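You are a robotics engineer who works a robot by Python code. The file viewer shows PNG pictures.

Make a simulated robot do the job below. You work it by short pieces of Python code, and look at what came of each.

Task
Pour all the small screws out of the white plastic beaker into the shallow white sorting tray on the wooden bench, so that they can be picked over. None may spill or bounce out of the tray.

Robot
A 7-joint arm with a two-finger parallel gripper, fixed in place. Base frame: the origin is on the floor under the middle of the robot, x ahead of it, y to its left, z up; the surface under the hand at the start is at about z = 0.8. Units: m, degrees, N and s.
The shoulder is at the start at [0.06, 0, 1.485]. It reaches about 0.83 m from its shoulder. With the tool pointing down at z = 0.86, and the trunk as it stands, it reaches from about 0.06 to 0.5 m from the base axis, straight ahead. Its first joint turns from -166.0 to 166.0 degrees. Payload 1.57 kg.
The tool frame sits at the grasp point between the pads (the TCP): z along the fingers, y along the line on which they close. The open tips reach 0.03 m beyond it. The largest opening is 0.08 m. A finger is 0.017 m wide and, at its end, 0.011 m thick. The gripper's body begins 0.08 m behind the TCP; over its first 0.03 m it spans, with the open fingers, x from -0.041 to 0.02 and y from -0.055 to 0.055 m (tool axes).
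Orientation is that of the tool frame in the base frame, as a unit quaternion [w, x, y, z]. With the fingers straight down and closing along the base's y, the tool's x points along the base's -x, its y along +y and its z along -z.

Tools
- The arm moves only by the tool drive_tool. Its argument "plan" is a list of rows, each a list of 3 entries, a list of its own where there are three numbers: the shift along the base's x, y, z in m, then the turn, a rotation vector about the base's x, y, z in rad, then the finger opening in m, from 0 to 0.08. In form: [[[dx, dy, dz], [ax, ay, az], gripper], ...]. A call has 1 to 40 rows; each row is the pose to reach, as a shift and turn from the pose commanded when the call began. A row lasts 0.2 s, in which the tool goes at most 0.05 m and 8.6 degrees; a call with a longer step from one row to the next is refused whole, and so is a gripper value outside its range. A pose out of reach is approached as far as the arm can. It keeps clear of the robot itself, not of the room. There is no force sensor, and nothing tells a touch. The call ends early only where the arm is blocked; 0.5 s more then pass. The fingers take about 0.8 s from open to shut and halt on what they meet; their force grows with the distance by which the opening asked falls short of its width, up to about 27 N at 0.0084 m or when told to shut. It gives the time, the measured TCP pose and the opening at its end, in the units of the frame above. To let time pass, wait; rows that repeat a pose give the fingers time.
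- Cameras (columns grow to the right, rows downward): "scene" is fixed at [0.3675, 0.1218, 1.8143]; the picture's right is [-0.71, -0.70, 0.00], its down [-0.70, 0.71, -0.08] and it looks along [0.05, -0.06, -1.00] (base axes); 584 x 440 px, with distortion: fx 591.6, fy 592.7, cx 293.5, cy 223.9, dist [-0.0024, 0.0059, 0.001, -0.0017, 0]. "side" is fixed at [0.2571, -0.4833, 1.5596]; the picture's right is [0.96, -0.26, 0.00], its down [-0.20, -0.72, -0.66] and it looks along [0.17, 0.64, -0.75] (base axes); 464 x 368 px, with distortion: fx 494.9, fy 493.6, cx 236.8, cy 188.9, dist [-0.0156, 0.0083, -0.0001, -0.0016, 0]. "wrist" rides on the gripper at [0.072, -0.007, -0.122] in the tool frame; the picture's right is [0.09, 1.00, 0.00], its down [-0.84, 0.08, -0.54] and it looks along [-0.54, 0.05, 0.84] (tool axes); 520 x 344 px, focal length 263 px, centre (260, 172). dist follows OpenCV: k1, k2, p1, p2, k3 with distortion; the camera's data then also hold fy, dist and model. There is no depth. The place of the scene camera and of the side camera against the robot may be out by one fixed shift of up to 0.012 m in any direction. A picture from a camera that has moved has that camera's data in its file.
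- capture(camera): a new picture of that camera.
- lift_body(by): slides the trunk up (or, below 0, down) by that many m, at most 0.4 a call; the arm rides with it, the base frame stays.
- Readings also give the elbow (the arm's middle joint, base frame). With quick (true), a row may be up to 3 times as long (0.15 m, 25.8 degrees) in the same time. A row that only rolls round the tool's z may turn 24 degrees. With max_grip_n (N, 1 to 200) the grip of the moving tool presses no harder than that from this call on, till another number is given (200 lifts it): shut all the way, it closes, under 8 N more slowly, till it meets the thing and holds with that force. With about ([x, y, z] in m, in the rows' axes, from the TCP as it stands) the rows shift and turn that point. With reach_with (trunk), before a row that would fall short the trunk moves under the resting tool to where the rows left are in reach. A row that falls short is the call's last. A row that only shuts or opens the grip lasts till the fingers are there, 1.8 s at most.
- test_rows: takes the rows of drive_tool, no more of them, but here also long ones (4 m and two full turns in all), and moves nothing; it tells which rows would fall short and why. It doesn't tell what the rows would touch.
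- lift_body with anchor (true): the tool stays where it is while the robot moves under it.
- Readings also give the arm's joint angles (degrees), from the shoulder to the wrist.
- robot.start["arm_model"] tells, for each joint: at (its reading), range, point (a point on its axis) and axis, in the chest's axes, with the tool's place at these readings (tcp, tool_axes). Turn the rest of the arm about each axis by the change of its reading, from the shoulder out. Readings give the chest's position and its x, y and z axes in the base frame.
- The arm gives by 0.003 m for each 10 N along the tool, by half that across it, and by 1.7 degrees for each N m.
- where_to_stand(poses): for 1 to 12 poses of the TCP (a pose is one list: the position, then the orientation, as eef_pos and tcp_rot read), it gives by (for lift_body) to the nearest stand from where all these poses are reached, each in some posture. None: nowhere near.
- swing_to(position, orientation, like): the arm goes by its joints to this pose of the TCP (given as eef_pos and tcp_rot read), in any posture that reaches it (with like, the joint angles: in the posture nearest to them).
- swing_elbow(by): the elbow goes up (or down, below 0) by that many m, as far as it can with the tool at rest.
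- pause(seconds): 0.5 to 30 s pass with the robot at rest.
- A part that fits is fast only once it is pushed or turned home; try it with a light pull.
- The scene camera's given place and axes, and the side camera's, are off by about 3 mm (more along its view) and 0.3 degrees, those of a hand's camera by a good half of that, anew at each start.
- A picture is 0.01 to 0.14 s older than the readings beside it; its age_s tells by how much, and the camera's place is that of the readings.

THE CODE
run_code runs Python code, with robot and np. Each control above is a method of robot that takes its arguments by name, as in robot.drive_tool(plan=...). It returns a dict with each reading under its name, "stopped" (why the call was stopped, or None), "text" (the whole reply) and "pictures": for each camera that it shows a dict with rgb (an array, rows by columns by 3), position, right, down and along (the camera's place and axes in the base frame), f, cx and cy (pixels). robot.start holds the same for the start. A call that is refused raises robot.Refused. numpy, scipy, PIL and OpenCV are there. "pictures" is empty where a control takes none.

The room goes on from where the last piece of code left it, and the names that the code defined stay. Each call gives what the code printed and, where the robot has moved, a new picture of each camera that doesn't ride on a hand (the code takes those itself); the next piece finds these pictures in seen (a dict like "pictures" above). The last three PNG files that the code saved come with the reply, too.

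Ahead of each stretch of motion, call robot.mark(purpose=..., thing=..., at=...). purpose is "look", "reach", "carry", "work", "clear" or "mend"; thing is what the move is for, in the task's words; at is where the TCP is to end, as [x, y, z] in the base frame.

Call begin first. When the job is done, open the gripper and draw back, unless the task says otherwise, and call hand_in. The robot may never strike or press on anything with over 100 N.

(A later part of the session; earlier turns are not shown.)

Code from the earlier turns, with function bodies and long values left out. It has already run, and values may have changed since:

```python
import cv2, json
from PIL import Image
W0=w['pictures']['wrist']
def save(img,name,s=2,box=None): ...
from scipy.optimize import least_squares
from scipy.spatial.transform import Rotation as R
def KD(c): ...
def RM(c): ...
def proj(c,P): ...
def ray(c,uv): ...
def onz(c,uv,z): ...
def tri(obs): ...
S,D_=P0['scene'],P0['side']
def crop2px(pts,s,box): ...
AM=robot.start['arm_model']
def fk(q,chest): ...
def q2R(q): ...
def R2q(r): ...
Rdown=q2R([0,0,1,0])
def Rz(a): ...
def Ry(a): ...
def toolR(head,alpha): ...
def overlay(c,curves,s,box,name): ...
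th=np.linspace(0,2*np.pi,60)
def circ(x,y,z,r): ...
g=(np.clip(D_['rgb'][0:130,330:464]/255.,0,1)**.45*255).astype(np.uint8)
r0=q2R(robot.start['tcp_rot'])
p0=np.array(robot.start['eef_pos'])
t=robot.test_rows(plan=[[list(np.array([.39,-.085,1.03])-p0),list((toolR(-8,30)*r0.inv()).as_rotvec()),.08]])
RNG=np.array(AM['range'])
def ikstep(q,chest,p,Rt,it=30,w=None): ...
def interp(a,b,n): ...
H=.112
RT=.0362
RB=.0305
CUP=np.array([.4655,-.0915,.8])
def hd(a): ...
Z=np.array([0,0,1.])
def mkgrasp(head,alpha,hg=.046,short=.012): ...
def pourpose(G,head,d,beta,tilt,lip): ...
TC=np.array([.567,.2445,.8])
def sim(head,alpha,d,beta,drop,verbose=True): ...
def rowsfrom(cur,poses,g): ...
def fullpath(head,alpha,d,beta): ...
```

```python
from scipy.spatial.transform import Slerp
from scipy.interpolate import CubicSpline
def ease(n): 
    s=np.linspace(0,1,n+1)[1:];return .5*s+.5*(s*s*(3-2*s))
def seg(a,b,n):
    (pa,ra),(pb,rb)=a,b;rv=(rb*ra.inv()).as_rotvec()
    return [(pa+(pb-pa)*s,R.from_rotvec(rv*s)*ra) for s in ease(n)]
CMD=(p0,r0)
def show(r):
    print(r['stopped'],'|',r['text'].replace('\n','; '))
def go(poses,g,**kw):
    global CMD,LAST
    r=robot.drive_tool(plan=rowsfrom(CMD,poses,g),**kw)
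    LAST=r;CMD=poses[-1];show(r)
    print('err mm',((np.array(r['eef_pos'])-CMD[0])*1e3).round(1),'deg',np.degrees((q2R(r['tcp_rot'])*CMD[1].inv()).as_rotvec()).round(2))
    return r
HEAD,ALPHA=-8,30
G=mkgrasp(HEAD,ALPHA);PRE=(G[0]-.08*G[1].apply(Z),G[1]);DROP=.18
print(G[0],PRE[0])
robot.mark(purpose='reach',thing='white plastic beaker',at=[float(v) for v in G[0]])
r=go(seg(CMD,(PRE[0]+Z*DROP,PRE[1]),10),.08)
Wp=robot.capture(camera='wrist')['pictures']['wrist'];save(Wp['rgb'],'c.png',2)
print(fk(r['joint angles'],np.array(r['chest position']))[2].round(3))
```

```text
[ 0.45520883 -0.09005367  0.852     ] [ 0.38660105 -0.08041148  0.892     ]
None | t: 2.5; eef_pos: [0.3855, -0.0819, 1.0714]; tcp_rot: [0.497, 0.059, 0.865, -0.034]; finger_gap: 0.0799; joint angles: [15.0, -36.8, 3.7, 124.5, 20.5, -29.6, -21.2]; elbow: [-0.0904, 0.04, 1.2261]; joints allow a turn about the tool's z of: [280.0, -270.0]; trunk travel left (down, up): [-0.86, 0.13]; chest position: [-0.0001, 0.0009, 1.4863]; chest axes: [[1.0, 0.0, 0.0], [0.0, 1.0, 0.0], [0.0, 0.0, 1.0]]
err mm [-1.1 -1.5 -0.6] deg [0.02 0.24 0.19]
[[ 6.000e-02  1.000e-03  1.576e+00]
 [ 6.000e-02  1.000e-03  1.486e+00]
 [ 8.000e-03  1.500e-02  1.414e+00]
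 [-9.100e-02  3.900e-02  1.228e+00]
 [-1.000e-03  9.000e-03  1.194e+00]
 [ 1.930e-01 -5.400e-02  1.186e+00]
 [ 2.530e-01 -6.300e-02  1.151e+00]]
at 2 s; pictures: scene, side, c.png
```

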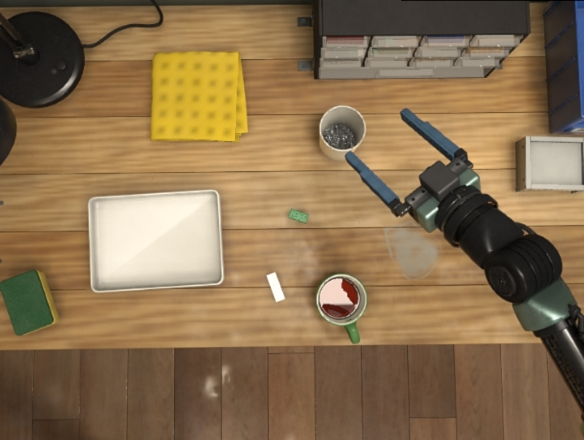

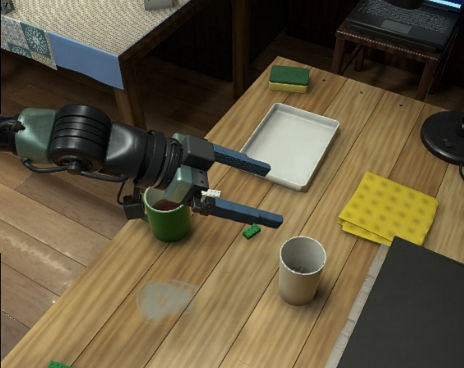

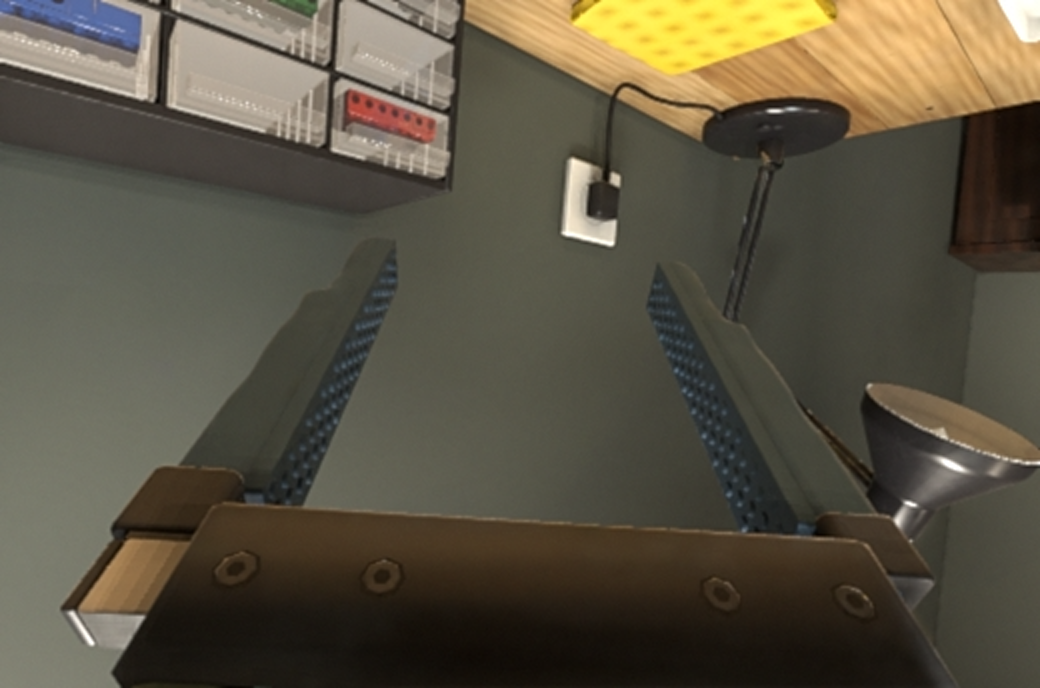

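```python
S1,D1=seen['scene'],seen['side'];r1=r;Wp1=Wp
r=robot.lift_body(by=-DROP);show(r);LAST=r
CMD=(CMD[0]-Z*DROP,CMD[1])
W2=robot.capture(camera='wrist')['pictures']['wrist']
print({a:b for a,b in W2.items() if a!='rgb'})
overlay(W2,[circ(*CUP[:2],.8+H,RT),circ(*CUP[:2],.8,RB),circ(*CUP[:2],.846,.033)],2.5,(0,0,520,344),'c.png')
```

```text
None | t: 5.2; eef_pos: [0.3858, -0.0815, 0.893]; tcp_rot: [0.497, 0.059, 0.865, -0.034]; finger_gap: 0.0799; joint angles: [16.1, -36.7, 3.1, 124.1, 21.1, -29.6, -22.4]; elbow: [-0.0896, 0.0396, 1.0488]; trunk travel left (down, up): [-0.68, 0.31]; chest position: [0.0004, 0.001, 1.3076]; chest axes: [[1.0, 0.0, 0.0], [0.0, 1.0, 0.0], [0.0, 0.0, 1.0]]
{'position': array([ 0.2437, -0.067 ,  0.8927]), 'right': array([ 0.0896,  0.9927, -0.0807]), 'down': array([-0.0369,  0.0843,  0.9957]), 'along': array([ 0.9953, -0.0863,  0.0441]), 'f': 262.6, 'cx': 260.0, 'cy': 172.0, 'age_s': 0.029}
at 5 s; pictures: scene, side, c.png
```

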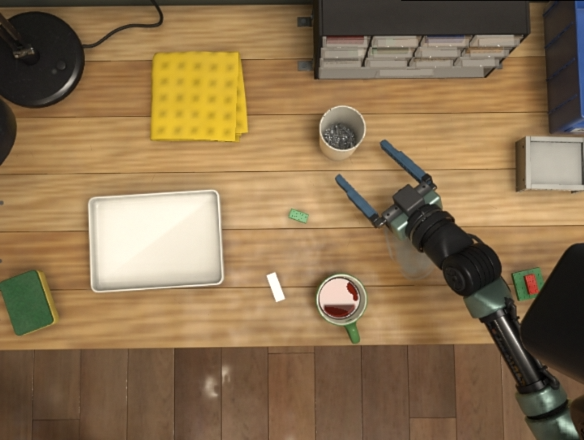

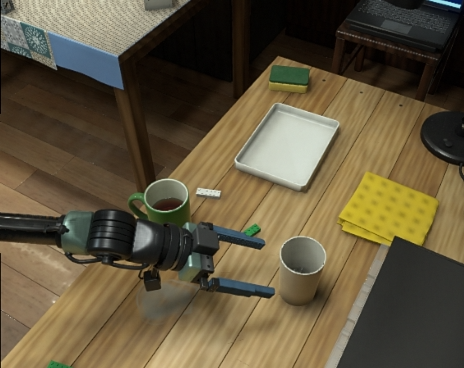

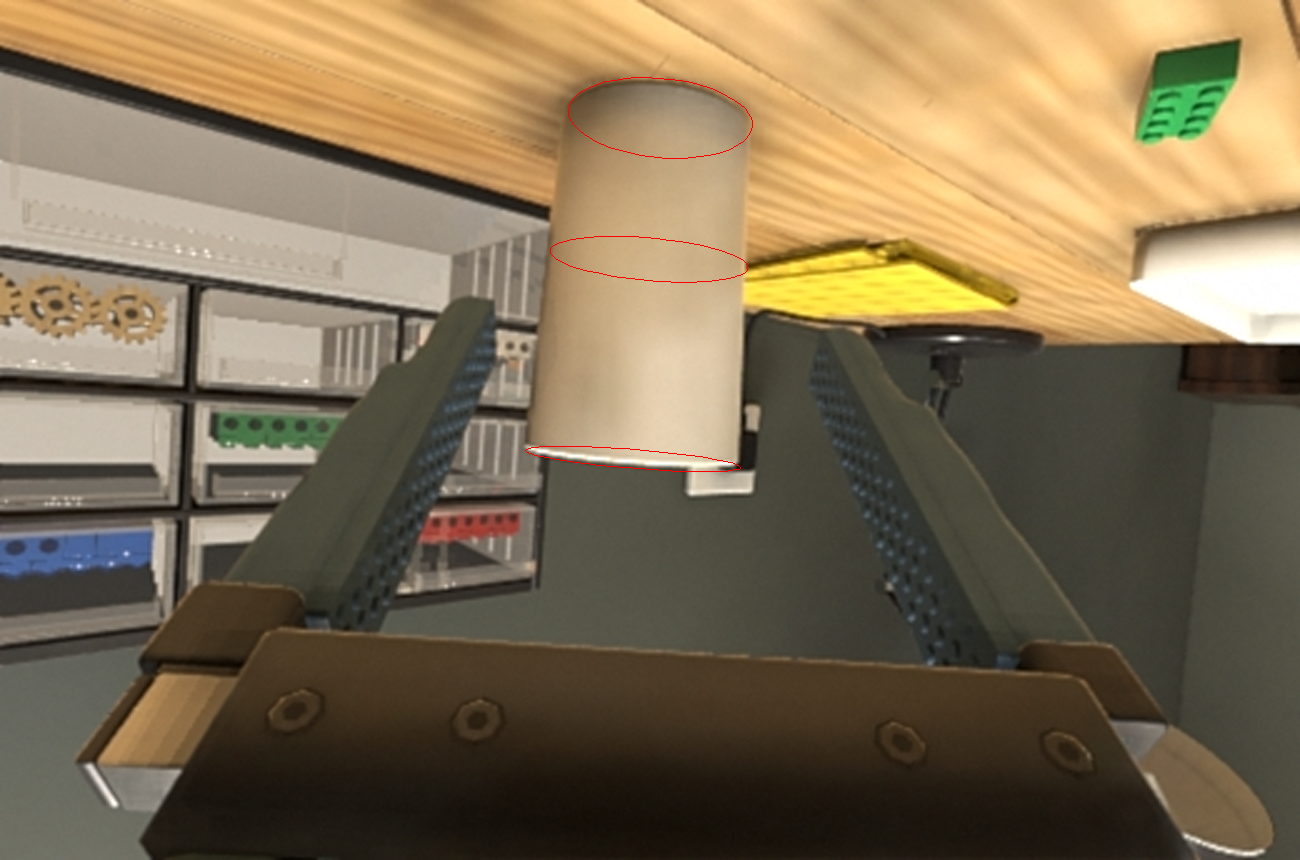

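```python
pm,rm=np.array(LAST['eef_pos']),q2R(LAST['tcp_rot'])
print('tips',proj(W2,[pm+rm.apply([.0085,s*.04,.03]) for s in(-1,1)])*2.5)
CUP=np.array([.4657,-.0920,.8])
G=mkgrasp(HEAD,ALPHA)
robot.mark(purpose='reach',thing='white plastic beaker',at=[float(v) for v in G[0]])
r=go(seg(CMD,G,5),.08)
W3=robot.capture(camera='wrist')['pictures']['wrist']
overlay(W3,[circ(*CUP[:2],.8+H,RT),circ(*CUP[:2],.8,RB),circ(*CUP[:2],.846,.033)],2.5,(0,0,520,344),'c.png')
```

```text
tips [[484.34125893 296.93652673]
 [804.7102297  325.02967086]]
None | t: 6.7; eef_pos: [0.453, -0.0897, 0.8537]; tcp_rot: [0.497, 0.058, 0.865, -0.033]; finger_gap: 0.0799; joint angles: [16.8, -22.3, 0.4, 107.9, 18.1, -27.4, -20.9]; elbow: [-0.0212, 0.0258, 1.0193]; joints allow a turn about the tool's z of: [290.0, -290.0]; trunk travel left (down, up): [-0.68, 0.31]; chest position: [0.0004, 0.001, 1.3077]; chest axes: [[1.0, 0.0, 0.0], [0.0, 1.0, 0.0], [0.0, 0.0, 1.0]]
err mm [-2.4  0.9  1.7] deg [0.06 0.24 0.35]
at 7 s; pictures: scene, side, c.png
```

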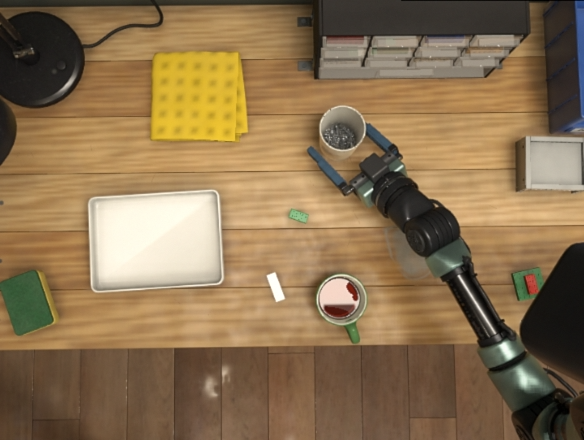

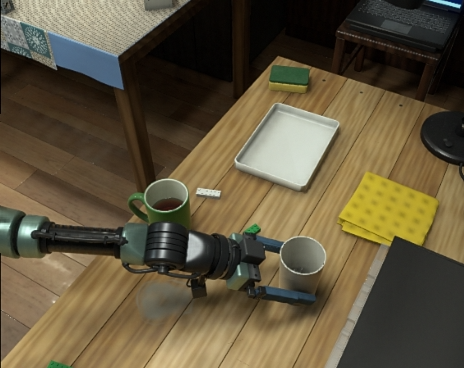

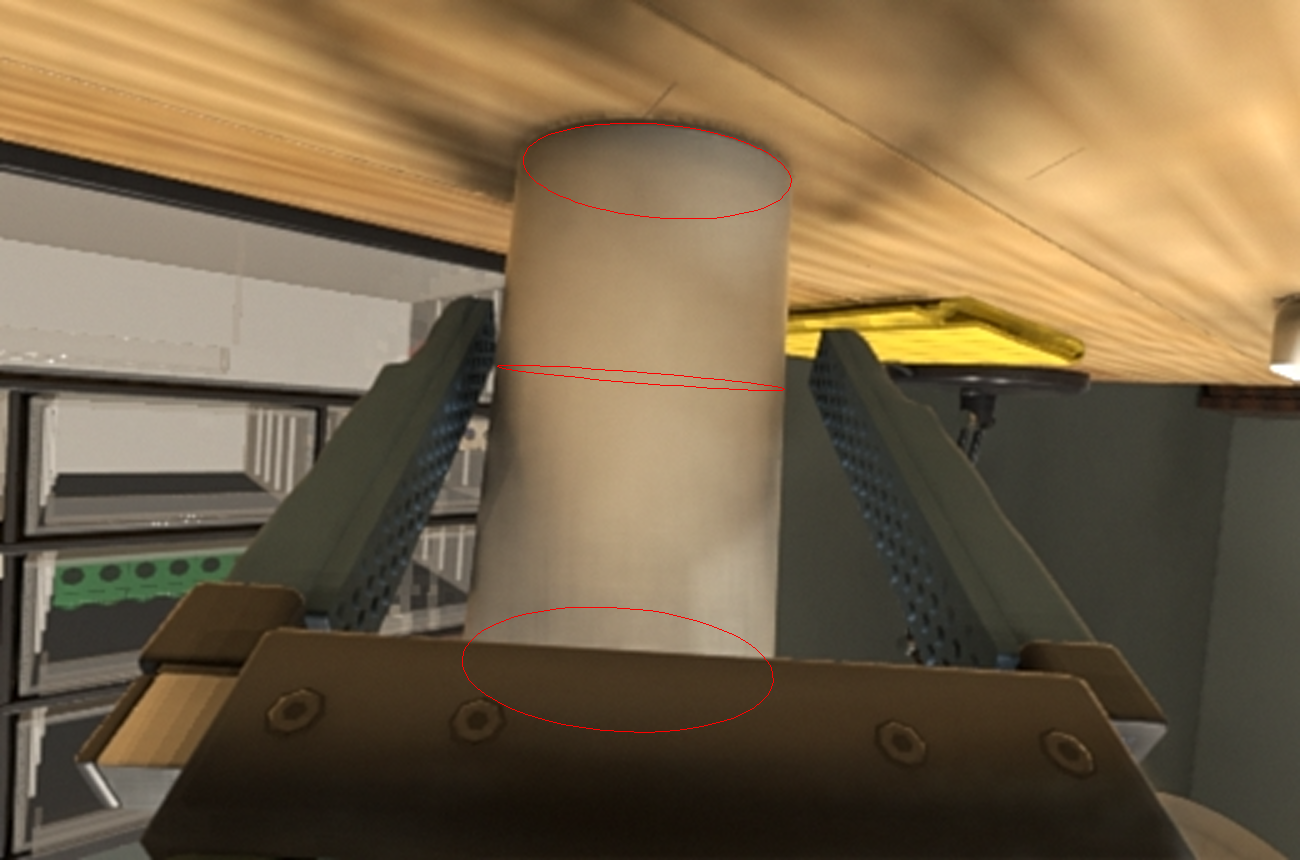

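```python
pm=np.array(LAST['eef_pos'])
dl=np.array([.003,-.0038,-.0015])
CMD=(pm.copy(),q2R(LAST['tcp_rot']))
tg=(CMD[0]+dl,CMD[1])
r=go([tg,tg],[.075,0.],max_grip_n=20)
W4=robot.capture(camera='wrist')['pictures']['wrist']
overlay(W4,[circ(*CUP[:2],.8+H,RT),circ(*CUP[:2],.8,RB),circ(*CUP[:2],.846,.033)],2.5,(0,0,520,344),'c.png')
save(seen['side']['rgb'],'b.png',5,(180,200,360,330))
```

```text
None | t: 8.5; eef_pos: [0.457, -0.0935, 0.8524]; tcp_rot: [0.497, 0.059, 0.865, -0.034]; finger_gap: 0.0663; joint angles: [16.4, -21.5, 1.0, 107.0, 18.8, -27.3, -21.4]; elbow: [-0.0198, 0.025, 1.0174]; joints allow a turn about the tool's z of: [290.0, -290.0]; trunk travel left (down, up): [-0.68, 0.31]; chest position: [0.0004, 0.001, 1.3077]; chest axes: [[1.0, 0.0, 0.0], [0.0, 1.0, 0.0], [0.0, 0.0, 1.0]]
err mm [1.  0.  0.2] deg [-0.04  0.   -0.16]
at 9 s; pictures: scene, side, c.png, b.png
```

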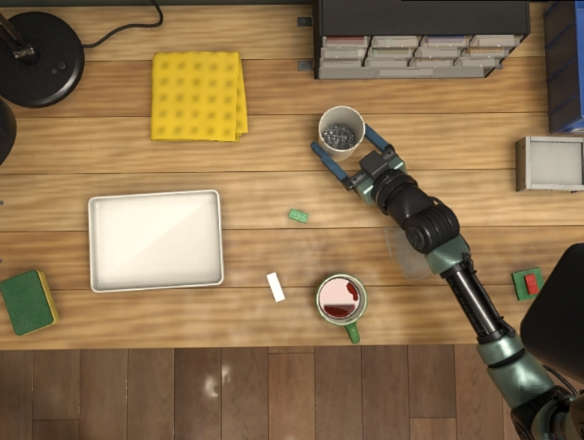

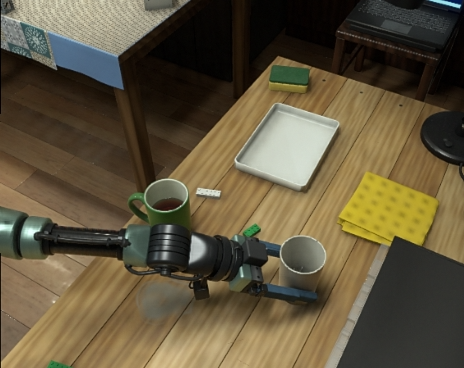

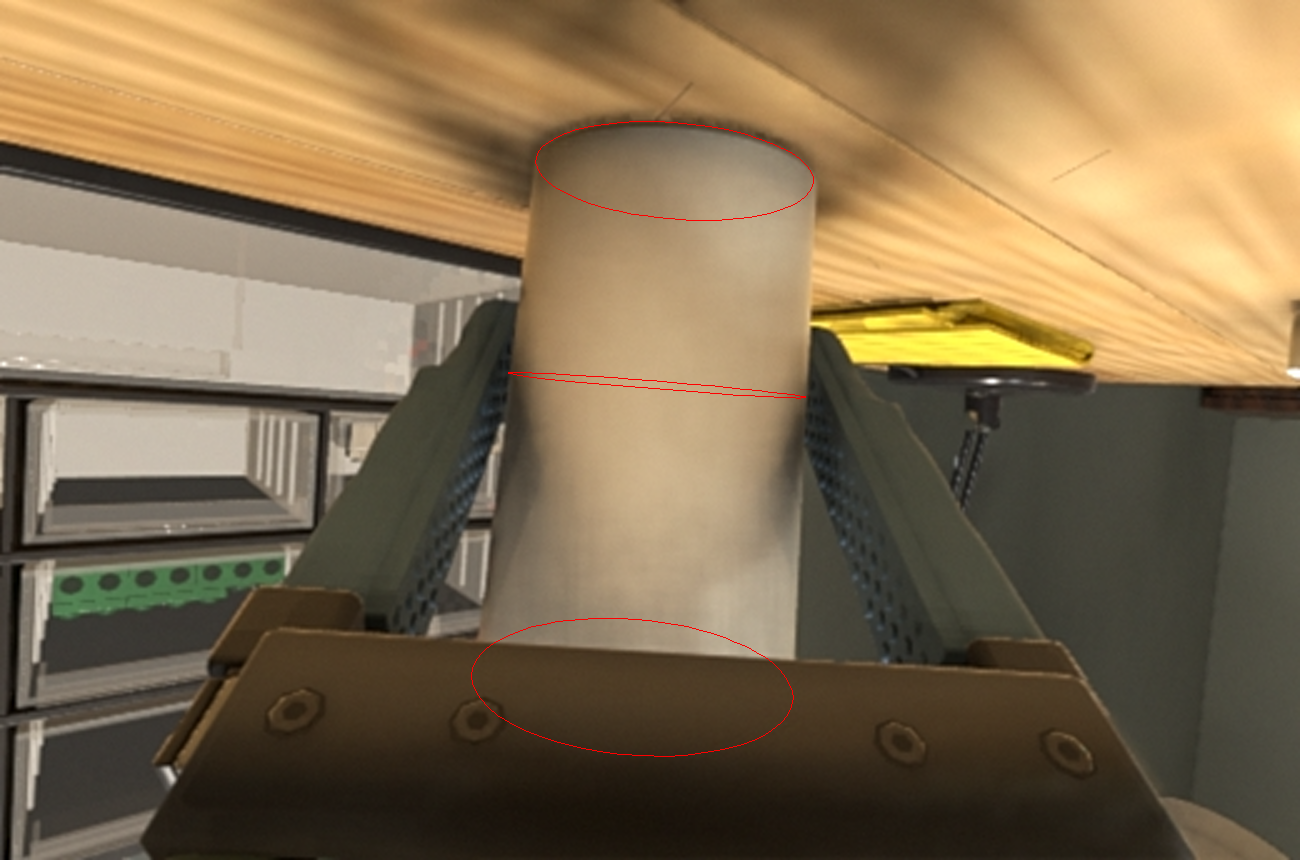

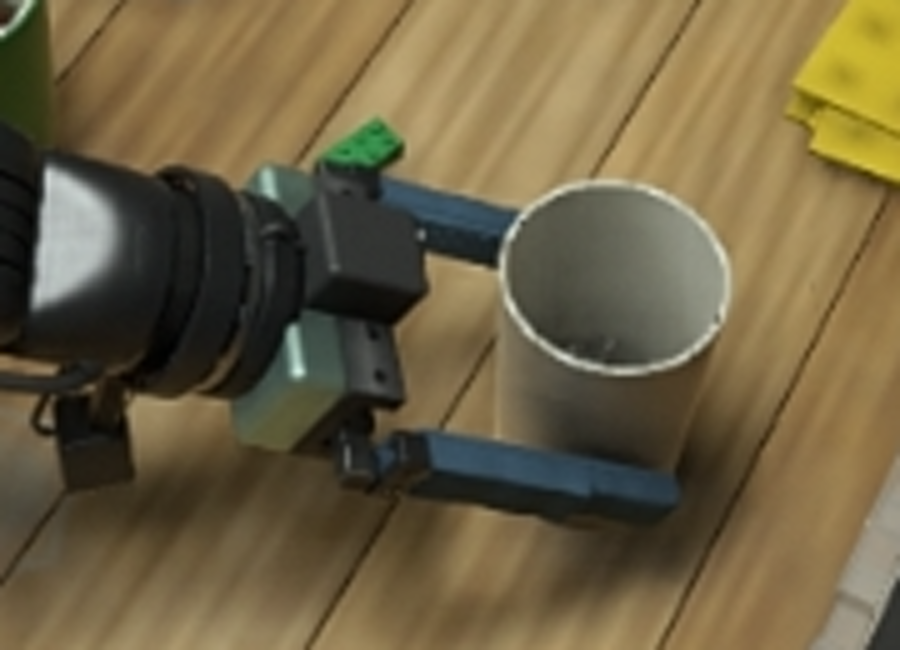

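```python
GR=(np.array(LAST['eef_pos']),q2R(LAST['tcp_rot']));S4,D4=seen['scene'],seen['side']
CUP=np.array([.4662,-.0948,.8])
# tray rim from the unobstructed scene view
tp=crop2px([(300,113),(600,88),(65,250),(78,650),(300,770),(800,738),(985,400),(993,620)],7,(80,180))
Q=onz(S4,tp,.826)[:,:2]
def res(x):
    u=np.array([np.cos(x[2]),np.sin(x[2])]);v=np.array([u[1],-u[0]]);a=(Q-x[:2])@u;b=(Q-x[:2])@v
    return np.r_[b[:2]-x[4],a[2:4]-x[3],b[4:6]+x[4],a[6:]+x[3]]
f=least_squares(res,[.567,.245,.84,.11,.08]);print(f.x.round(4),f.fun.round(4))
TC=np.array([f.x[0]-.001,f.x[1]-.005,.8]);U=hd(np.degrees(f.x[2]));V=np.array([U[1],-U[0],0]);HU,HV=f.x[3:5]
def rect(z,a=None,b=None):
    a=a or HU;b=b or HV
    return np.array([TC+U*a*i+V*b*j+Z*(z-.8) for i,j in((1,1),(1,-1),(-1,-1),(-1,1),(1,1))])
print(TC)
# bodies in the tool frame
def box(xr,yr,zr,n=(3,3,12)):
    return np.array(np.meshgrid(np.linspace(*xr,n[0]),np.linspace(*yr,n[1]),np.linspace(*zr,n[2]))).reshape(3,-1).T
def cyl(r,z0,z1): return np.vstack([circ(0,0,z,r) for z in np.linspace(z0,z1,6)])
cupw=np.vstack([circ(*CUP[:2],.8+h,RB+(RT-RB)*h/H) for h in np.linspace(0,H,20)])
PARTS={'cup':GR[1].inv().apply(cupw-GR[0]),
 'fing':np.vstack([box((-.0085,.0085),(s*.033,s*.045),(0,.03),(3,3,8)) for s in(1,-1)]+[box((-.0095,.0095),(s*.033,s*.051),(-.08,.005),(3,3,20)) for s in(1,-1)]),
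 'body':np.vstack([box((-.02,.02),(-.06,.06),(-.125,-.075),(4,8,5)),box((-.043,0),(-.02,.02),(-.12,-.08),(3,3,3))]),
 'wrist':cyl(.05,-.27,-.125),
 'cam':box((.05,.097),(-.03,.015),(-.15,-.105),(4,4,4))}
def clear(pose):
    o={}
    for k,P in PARTS.items():
        W=pose[0]+pose[1].apply(P);a=np.abs((W-TC)@U)-HU;b=np.abs((W-TC)@V)-HV
        dw=np.abs(np.where((a>0)&(b>0),np.hypot(a,b),np.maximum(a,b)))
        wall=np.hypot(np.maximum(dw-.006,0),np.maximum(W[:,2]-.826,0))
        mug=np.hypot(np.maximum(np.hypot(W[:,0]-.285,W[:,1]-.098)-.043,0),np.maximum(W[:,2]-.895,0))
        o[k]=min(wall.min(),(W[:,2]-.804).min(),mug.min())
    return o
for d,beta,s,lat in((-90,55,-.015,0),(-95,60,-.015,.0),(-95,65,-.015,.005),(-100,65,-.015,.005)):
    print(d,beta,s,lat)
    for tl in(70,80,90,95,100,105,110,120,130,140):
        for zl in np.arange(.808,.9,.001):
            lip=TC+hd(d)*s+hd(d+90)*lat;lip[2]=zl
            c=clear(pourpose(GR,HEAD,d,beta,tl,lip))
            if min(c.values())>.007:break
        print('  ',tl,round(zl,3),{k:round(v,3) for k,v in c.items()})
overlay(D4,[rect(.826),rect(.803,HU-.004,HV-.004)],8,(225,95,350,200),'b.png')
overlay(W0,[rect(.826),rect(.803,HU-.004,HV-.004)],6,(270,20,445,185),'c.png')
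```

```text
[0.5678 0.2479 0.8385 0.1087 0.0786] [-0.0007  0.0007 -0.0002  0.0002  0.0001 -0.0001 -0.0005  0.0005]
[0.56684632 0.24290002 0.8       ]
-90 55 -0.015 0
   70 0.866 {'cup': np.float64(0.007), 'fing': np.float64(0.011), 'body': np.float64(0.089), 'wrist': np.float64(0.139), 'cam': np.float64(0.148)}
   80 0.852 {'cup': np.float64(0.012), 'fing': np.float64(0.008), 'body': np.float64(0.078), 'wrist': np.float64(0.126), 'cam': np.float64(0.144)}
   90 0.84 {'cup': np.float64(0.019), 'fing': np.float64(0.007), 'body': np.float64(0.068), 'wrist': np.float64(0.111), 'cam': np.float64(0.139)}
   95 0.834 {'cup': np.float64(0.02), 'fing': np.float64(0.007), 'body': np.float64(0.062), 'wrist': np.float64(0.103), 'cam': np.float64(0.135)}
   100 0.828 {'cup': np.float64(0.021), 'fing': np.float64(0.007), 'body': np.float64(0.056), 'wrist': np.float64(0.094), 'cam': np.float64(0.131)}
   105 0.823 {'cup': np.float64(0.019), 'fing': np.float64(0.008), 'body': np.float64(0.051), 'wrist': np.float64(0.083), 'cam': np.float64(0.127)}
   110 0.817 {'cup': np.float64(0.013), 'fing': np.float64(0.008), 'body': np.float64(0.044), 'wrist': np.float64(0.071), 'cam': np.float64(0.122)}
   120 0.811 {'cup': np.float64(0.007), 'fing': np.float64(0.013), 'body': np.float64(0.037), 'wrist': np.float64(0.051), 'cam': np.float64(0.115)}
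   130 0.811 {'cup': np.float64(0.007), 'fing': np.float64(0.024), 'body': np.float64(0.035), 'wrist': np.float64(0.035), 'cam': np.float64(0.111)}
   140 0.811 {'cup': np.float64(0.007), 'fing': np.float64(0.033), 'body': np.float64(0.02), 'wrist': np.float64(0.017), 'cam': np.float64(0.101)}
-95 60 -0.015 0.0
   70 0.866 {'cup': np.float64(0.007), 'fing': np.float64(0.013), 'body': np.float64(0.096), 'wrist': np.float64(0.147), 'cam': np.float64(0.153)}
   80 0.849 {'cup': np.float64(0.009), 'fing': np.float64(0.007), 'body': np.float64(0.083), 'wrist': np.float64(0.131), 'cam': np.float64(0.147)}
   90 0.838 {'cup': np.float64(0.017), 'fing': np.float64(0.008), 'body': np.float64(0.073), 'wrist': np.float64(0.117), 'cam': np.float64(0.144)}
   95 0.832 {'cup': np.float64(0.02), 'fing': np.float64(0.007), 'body': np.float64(0.068), 'wrist': np.float64(0.109), 'cam': np.float64(0.14)}
   100 0.826 {'cup': np.float64(0.021), 'fing': np.float64(0.007), 'body': np.float64(0.061), 'wrist': np.float64(0.1), 'cam': np.float64(0.137)}
   105 0.82 {'cup': np.float64(0.016), 'fing': np.float64(0.007), 'body': np.float64(0.055), 'wrist': np.float64(0.088), 'cam': np.float64(0.132)}
   110 0.814 {'cup': np.float64(0.01), 'fing': np.float64(0.007), 'body': np.float64(0.048), 'wrist': np.float64(0.075), 'cam': np.float64(0.127)}
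   120 0.811 {'cup': np.float64(0.007), 'fing': np.float64(0.015), 'body': np.float64(0.042), 'wrist': np.float64(0.057), 'cam': np.float64(0.122)}
   130 0.811 {'cup': np.float64(0.007), 'fing': np.float64(0.026), 'body': np.float64(0.039), 'wrist': np.float64(0.04), 'cam': np.float64(0.118)}
   140 0.811 {'cup': np.float64(0.007), 'fing': np.float64(0.035), 'body': np.float64(0.023), 'wrist': np.float64(0.021), 'cam': np.float64(0.107)}
-95 65 -0.015 0.005
   70 0.866 {'cup': np.float64(0.007), 'fing': np.float64(0.016), 'body': np.float64(0.103), 'wrist': np.float64(0.154), 'cam': np.float64(0.157)}
   80 0.847 {'cup': np.float64(0.007), 'fing': np.float64(0.008), 'body': np.float64(0.088), 'wrist': np.float64(0.136), 'cam': np.float64(0.15)}
   90 0.835 {'cup': np.float64(0.015), 'fing': np.float64(0.007), 'body': np.float64(0.078), 'wrist': np.float64(0.122), 'cam': np.float64(0.146)}
   95 0.829 {'cup': np.float64(0.018), 'fing': np.float64(0.007), 'body': np.float64(0.072), 'wrist': np.float64(0.115), 'cam': np.float64(0.144)}
   100 0.823 {'cup': np.float64(0.019), 'fing': np.float64(0.007), 'body': np.float64(0.066), 'wrist': np.float64(0.105), 'cam': np.float64(0.14)}
   105 0.817 {'cup': np.float64(0.013), 'fing': np.float64(0.007), 'body': np.float64(0.059), 'wrist': np.float64(0.092), 'cam': np.float64(0.136)}
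   110 0.811 {'cup': np.float64(0.007), 'fing': np.float64(0.007), 'body': np.float64(0.053), 'wrist': np.float64(0.078), 'cam': np.float64(0.131)}
   120 0.811 {'cup': np.float64(0.007), 'fing': np.float64(0.018), 'body': np.float64(0.051), 'wrist': np.float64(0.062), 'cam': np.float64(0.13)}
   130 0.811 {'cup': np.float64(0.007), 'fing': np.float64(0.029), 'body': np.float64(0.045), 'wrist': np.float64(0.044), 'cam': np.float64(0.125)}
   140 0.811 {'cup': np.float64(0.007), 'fing': np.float64(0.039), 'body': np.float64(0.027), 'wrist': np.float64(0.024), 'cam': np.float64(0.112)}
-100 65 -0.015 0.005
   70 0.866 {'cup': np.float64(0.007), 'fing': np.float64(0.017), 'body': np.float64(0.103), 'wrist': np.float64(0.154), 'cam': np.float64(0.156)}
   80 0.847 {'cup': np.float64(0.007), 'fing': np.float64(0.01), 'body': np.float64(0.088), 'wrist': np.float64(0.136), 'cam': np.float64(0.149)}
   90 0.831 {'cup': np.float64(0.01), 'fing': np.float64(0.007), 'body': np.float64(0.074), 'wrist': np.float64(0.118), 'cam': np.float64(0.142)}
   95 0.825 {'cup': np.float64(0.013), 'fing': np.float64(0.007), 'body': np.float64(0.068), 'wrist': np.float64(0.11), 'cam': np.float64(0.14)}
   100 0.819 {'cup': np.float64(0.015), 'fing': np.float64(0.007), 'body': np.float64(0.061), 'wrist': np.float64(0.102), 'cam': np.float64(0.136)}
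   105 0.812 {'cup': np.float64(0.008), 'fing': np.float64(0.007), 'body': np.float64(0.054), 'wrist': np.float64(0.088), 'cam': np.float64(0.131)}
   110 0.811 {'cup': np.float64(0.007), 'fing': np.float64(0.01), 'body': np.float64(0.052), 'wrist': np.float64(0.079), 'cam': np.float64(0.131)}
   120 0.811 {'cup': np.float64(0.007), 'fing': np.float64(0.02), 'body': np.float64(0.049), 'wrist': np.float64(0.062), 'cam': np.float64(0.129)}
   130 0.811 {'cup': np.float64(0.007), 'fing': np.float64(0.03), 'body': np.float64(0.045), 'wrist': np.float64(0.044), 'cam': np.float64(0.125)}
   140 0.811 {'cup': np.float64(0.007), 'fing': np.float64(0.04), 'body': np.float64(0.027), 'wrist': np.float64(0.024), 'cam': np.float64(0.112)}
at 9 s; pictures: b.png, c.png
```

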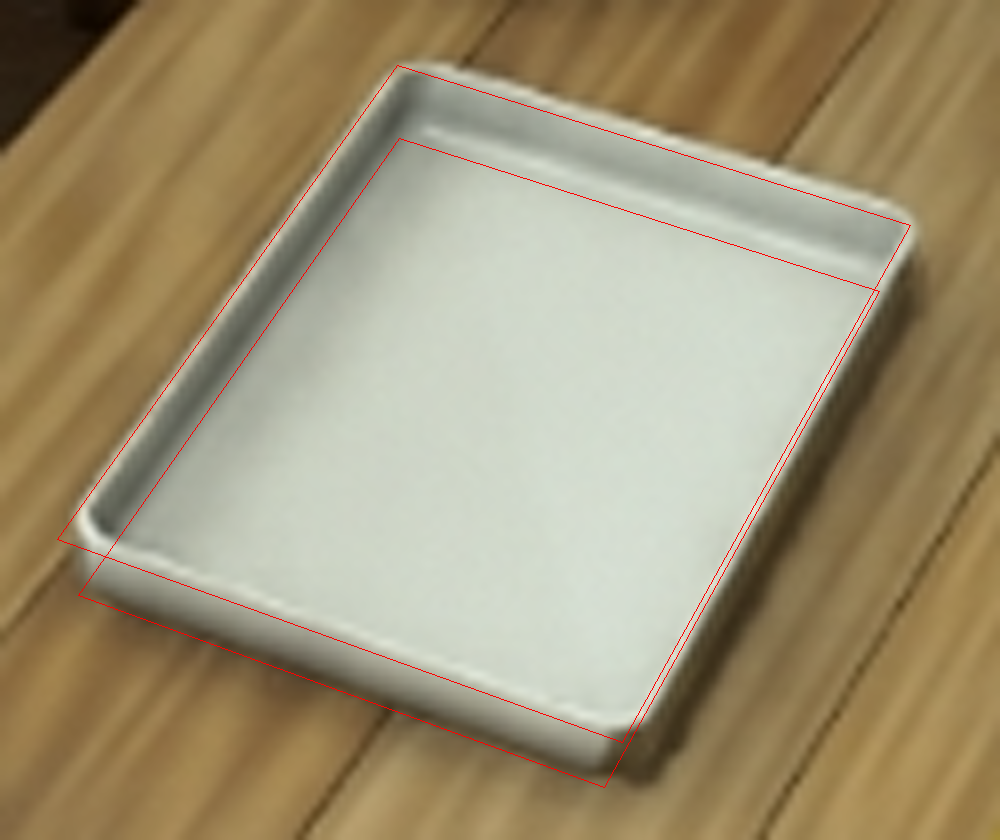

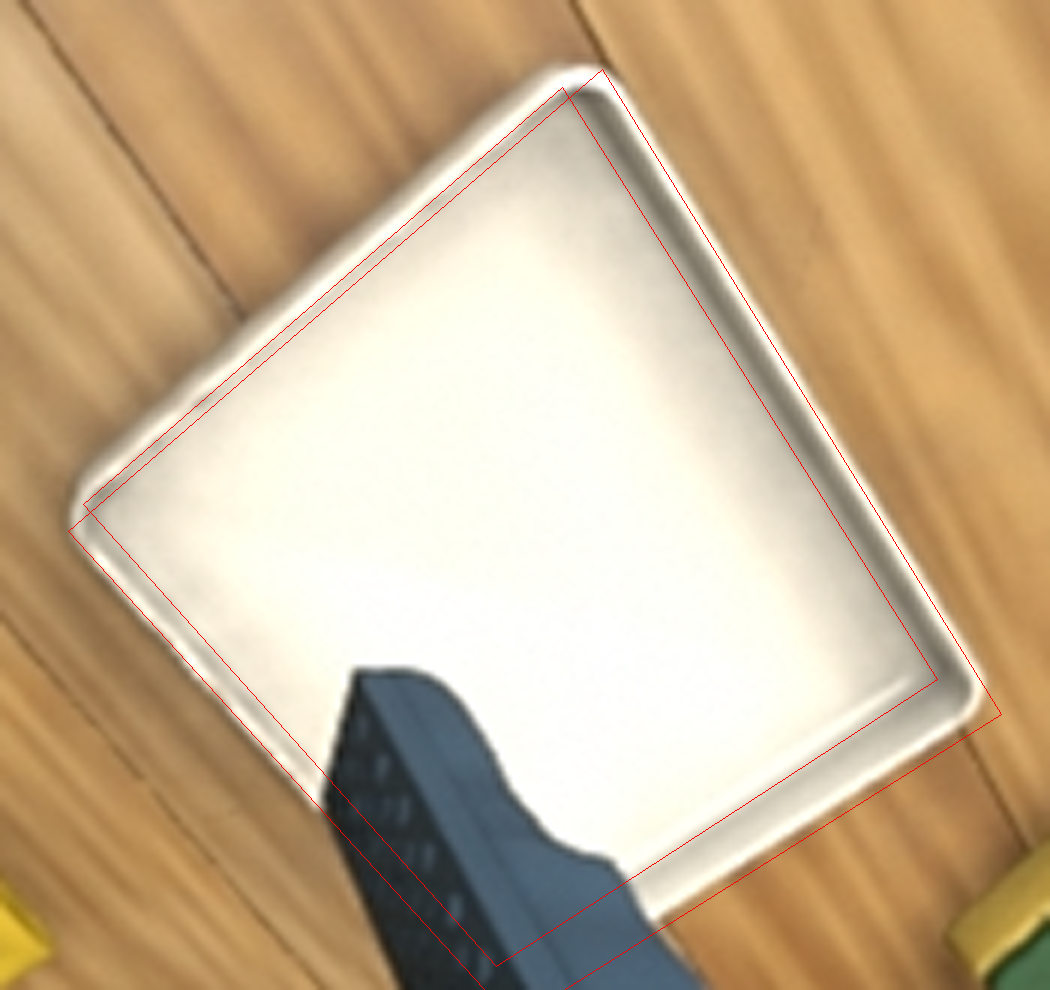

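```python
DD,BETA=-97,63
def PP(tl,zl,s=-.012,lat=.005):
    lip=TC+hd(DD)*s+hd(DD+90)*lat;lip[2]=zl
    return pourpose(GR,HEAD,DD,BETA,tl,lip)
def bez(P,s):
    P=[np.array(p,float) for p in P]
    while len(P)>1:P=[a+(b-a)*s for a,b in zip(P[:-1],P[1:])]
    return P[0]
def sm(s): s=np.clip(s,0,1);return s*s*(3-2*s)
E=PP(65,.884);print(E[0])
ctrl=[GR[0],GR[0]+Z*.13,np.array([.52,.03,.96]),np.array([.56,.25,.96]),E[0]]
rv=(E[1]*GR[1].inv()).as_rotvec()
def carrypose(s): return bez(ctrl,s),R.from_rotvec(rv*sm((s-.2)/.8))*GR[1]
N=24
ss=np.linspace(0,1,N+1)[1:];ss=.3*ss+.7*sm(ss)
carry=[carrypose(s) for s in ss]
AXT=GR[1].inv().apply(Z)
def check(poses,q,ch,start):
    prev=start
    for p,r in poses:
        q,e=ikstep(q,ch,p,r);pts=fk(q,ch)[2];c=clear((p,r));k=min(c,key=c.get)
        print(p.round(3),'tilt %.0f'%np.degrees(np.arccos(np.clip(r.apply(AXT)[2],-1,1))),'step %.3f %.1f'%(np.linalg.norm(p-prev[0]),np.degrees((r*prev[1].inv()).magnitude())),q.round(0),'e%.3f'%e,'elb',pts[3].round(2),k,round(c[k],3))
        prev=(p,r)
pour=[PP(*a) for a in((80,.852),(90,.837),(100,.825),(110,.82),(120,.82,-.025),(130,.825,-.035),(138,.83,-.04))]
check(carry+pour,LAST['joint angles'],np.array(LAST['chest position']),GR)
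CMD=GR
print(robot.test_rows(plan=rowsfrom(CMD,carry+pour,0.))['text'])
```

```text
[0.57796476 0.32698657 0.8991262 ]
[ 0.457 -0.093  0.861] tilt 0 step 0.008 0.0 [ 17. -22.   1. 109.  18. -29. -21.] e0.000 elb [-0.02  0.02  1.02] cup 0.004
[ 0.458 -0.092  0.871] tilt 0 step 0.011 0.0 [ 17. -22.   0. 111.  17. -31. -20.] e0.000 elb [-0.02  0.03  1.02] cup 0.015
[ 0.459 -0.09   0.884] tilt 0 step 0.013 0.0 [ 18. -22.  -0. 114.  16. -33. -18.] e0.000 elb [-0.02  0.03  1.02] cup 0.027
[ 0.461 -0.086  0.897] tilt 0 step 0.014 0.0 [ 19. -22.  -2. 116.  13. -36. -16.] e0.000 elb [-0.02  0.03  1.02] cup 0.04
[ 0.464 -0.079  0.909] tilt 0 step 0.015 0.0 [ 20. -22.  -4. 119.  11. -38. -14.] e0.000 elb [-0.02  0.03  1.02] cup 0.053
[ 0.468 -0.069  0.921] tilt 0 step 0.016 0.0 [ 20. -22.  -6. 120.   7. -40. -11.] e0.000 elb [-0.02  0.03  1.02] cup 0.065
[ 0.473 -0.056  0.932] tilt 0 step 0.018 0.4 [ 21. -21. -10. 122.   3. -42.  -7.] e0.000 elb [-0.01  0.03  1.02] cup 0.075
[ 0.48  -0.039  0.94 ] tilt 2 step 0.020 2.1 [ 23. -20. -15. 123.  -4. -45.   0.] e0.000 elb [-0.01  0.04  1.02] cam 0.066
[ 0.487 -0.018  0.947] tilt 5 step 0.023 4.0 [ 24. -18. -21. 123. -11. -50.  10.] e0.000 elb [0.01 0.04 1.01] cam 0.058
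[0.496 0.007 0.952] tilt 10 step 0.026 5.7 [ 25. -14. -28. 122. -18. -56.  22.] e0.000 elb [0.02 0.03 1.01] cam 0.059
[0.505 0.035 0.954] tilt 15 step 0.029 7.2 [ 24.  -9. -35. 120. -22. -64.  35.] e0.000 elb [0.05 0.03 1.01] cam 0.062
[0.514 0.065 0.955] tilt 21 step 0.032 8.2 [ 23.  -2. -41. 116. -24. -73.  50.] e0.000 elb [0.08 0.01 1.01] cam 0.072
[0.523 0.097 0.954] tilt 28 step 0.033 8.9 [ 19.   6. -44. 112. -21. -81.  65.] e0.000 elb [0.12 0.   1.01] cup 0.067
[0.532 0.129 0.952] tilt 35 step 0.034 9.1 [ 13.  14. -44. 106. -17. -87.  79.] e0.000 elb [ 0.16 -0.    1.02] cup 0.062
[0.54  0.161 0.949] tilt 42 step 0.033 8.8 [  7.  21. -43. 100. -11. -90.  92.] e0.000 elb [0.19 0.01 1.03] cup 0.066
[0.548 0.192 0.945] tilt 48 step 0.032 8.1 [  1.  26. -40.  93.  -6. -90. 102.] e0.000 elb [0.21 0.02 1.05] fing 0.075
[0.554 0.221 0.939] tilt 53 step 0.030 7.1 [ -4.  30. -38.  87.  -2. -89. 111.] e0.000 elb [0.23 0.03 1.06] cup 0.073
[0.56  0.247 0.933] tilt 57 step 0.027 5.9 [ -8.  33. -36.  80.   1. -87. 117.] e0.000 elb [0.24 0.04 1.07] cup 0.064
[0.565 0.269 0.927] tilt 60 step 0.024 4.6 [-11.  36. -34.  74.   3. -85. 122.] e0.000 elb [0.25 0.06 1.08] cup 0.053
[0.569 0.288 0.92 ] tilt 62 step 0.020 3.3 [-14.  39. -33.  69.   5. -82. 126.] e0.000 elb [0.26 0.07 1.09] cup 0.043
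[0.573 0.303 0.914] tilt 64 step 0.016 2.1 [-17.  41. -32.  64.   6. -79. 129.] e0.000 elb [0.26 0.08 1.1 ] cup 0.035
[0.575 0.314 0.908] tilt 65 step 0.013 1.2 [-19.  42. -31.  59.   7. -77. 130.] e0.000 elb [0.27 0.09 1.1 ] cup 0.027
[0.577 0.322 0.903] tilt 65 step 0.010 0.5 [-20.  44. -31.  56.   7. -75. 131.] e0.000 elb [0.27 0.09 1.11] cup 0.021
[0.578 0.327 0.899] tilt 65 step 0.007 0.1 [-21.  45. -31.  53.   7. -73. 132.] e0.000 elb [0.27 0.1  1.11] cup 0.016
[0.577 0.321 0.885] tilt 80 step 0.015 15.0 [-15.  35. -28.  64.  13. -63. 128.] e0.000 elb [0.24 0.06 1.08] cup 0.012
[0.576 0.314 0.881] tilt 90 step 0.008 10.0 [-11.  29. -26.  69.  20. -56. 122.] e0.000 elb [0.22 0.05 1.06] fing 0.01
[0.575 0.305 0.879] tilt 100 step 0.009 10.0 [ -7.  24. -24.  71.  31. -49. 114.] e0.000 elb [0.21 0.03 1.05] fing 0.01
[0.574 0.295 0.882] tilt 110 step 0.011 10.0 [ -4.  21. -22.  71.  45. -44. 102.] e0.000 elb [0.19 0.02 1.04] cup 0.016
[0.574 0.297 0.888] tilt 120 step 0.006 10.0 [ -3.  20. -21.  67.  63. -40.  89.] e0.000 elb [0.19 0.02 1.03] cup 0.016
[0.574 0.294 0.897] tilt 130 step 0.009 10.0 [ -3.  19. -18.  63.  82. -39.  73.] e0.000 elb [0.19 0.02 1.03] cup 0.021
[0.573 0.289 0.904] tilt 138 step 0.008 8.0 [ -4.  19. -14.  58.  97. -42.  61.] e0.000 elb [0.19 0.02 1.03] cup 0.026
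every row is in reach
at 9 s; pictures: scene, side
```

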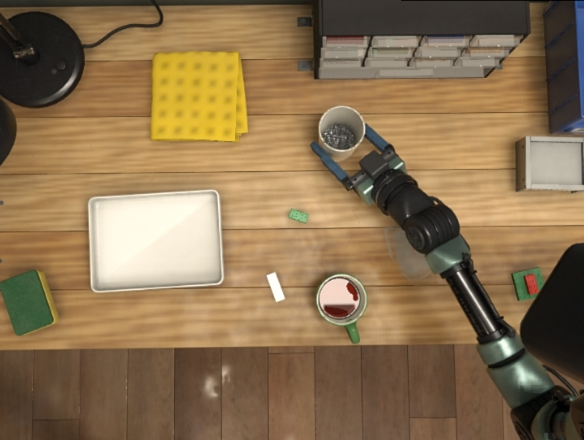

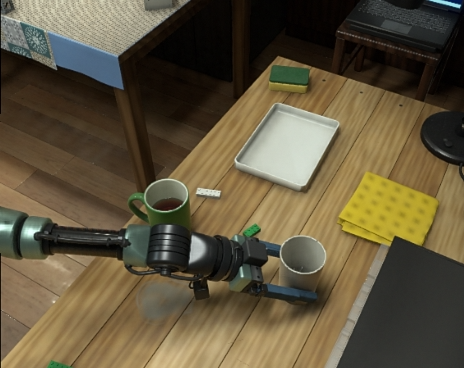

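```python
E=PP(55,.908)
ctrl=[GR[0],GR[0]+Z*.13,np.array([.52,.03,.96]),np.array([.56,.25,.96]),E[0]]
rv=(E[1]*GR[1].inv()).as_rotvec()
N=27
ss=np.linspace(0,1,N+1)[1:];ss=.3*ss+.7*sm(ss)
carry=[carrypose(s) for s in ss]
print(E[0],clear(E),max(np.degrees((b[1]*a[1].inv()).magnitude()) for a,b in zip(carry[:-1],carry[1:])))
robot.mark(purpose='carry',thing='white plastic beaker with the screws, to the sorting tray',at=[float(v) for v in E[0]])
r=go(carry,0.)
def cupcurves(pose):
    return [pose[0]+pose[1].apply(GR[1].inv().apply(circ(*CUP[:2],.8+h,rr)-GR[0])) for h,rr in((0,RB),(H,RT))]
def meas(): return np.array(LAST['eef_pos']),q2R(LAST['tcp_rot'])
def look(ov=True):
    global Wc,Sc,Dc
    Wc=robot.capture(camera='wrist')['pictures']['wrist'];Sc=robot.capture(camera='scene')['pictures']['scene'];Dc=robot.capture(camera='side')['pictures']['side']
    cv=cupcurves(meas()) if ov else []
    overlay(Sc,[c+np.array([.001,.006,0]) for c in cv],5,(50,160,270,330),'a.png')
    overlay(Dc,[c+np.array([.004,.003,0]) for c in cv],6,(200,50,370,205),'b.png')
    overlay(Wc,cv,2.5,(0,0,520,344),'c.png')
look()
```

```text
[0.57815005 0.32849566 0.91025224] {'cup': np.float64(0.02435821617071258), 'fing': np.float64(0.038802270536134324), 'body': np.float64(0.13296942371868725), 'wrist': np.float64(0.18380587375880617), 'cam': np.float64(0.17183252526429244)} 7.453467950497944
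None | t: 14.2; eef_pos: [0.5773, 0.3242, 0.9075]; tcp_rot: [0.178, 0.644, 0.738, 0.097]; finger_gap: 0.0716; joint angles: [-28.4, 52.2, -28.7, 41.3, 1.9, -78.2, 131.3]; elbow: [0.2772, 0.1321, 1.1419]; joints allow a turn about the tool's z of: [40.0, -320.0]; trunk travel left (down, up): [-0.68, 0.31]; chest position: [0.0006, 0.0001, 1.3052]; chest axes: [[1.0, 0.0, -0.0002], [0.0, 1.0, -0.0003], [0.0002, 0.0003, 1.0]]
err mm [-0.9 -4.3 -2.8] deg [-0.53  0.03 -0.2 ]
at 14 s; pictures: scene, side, a.png, b.png, c.png
```

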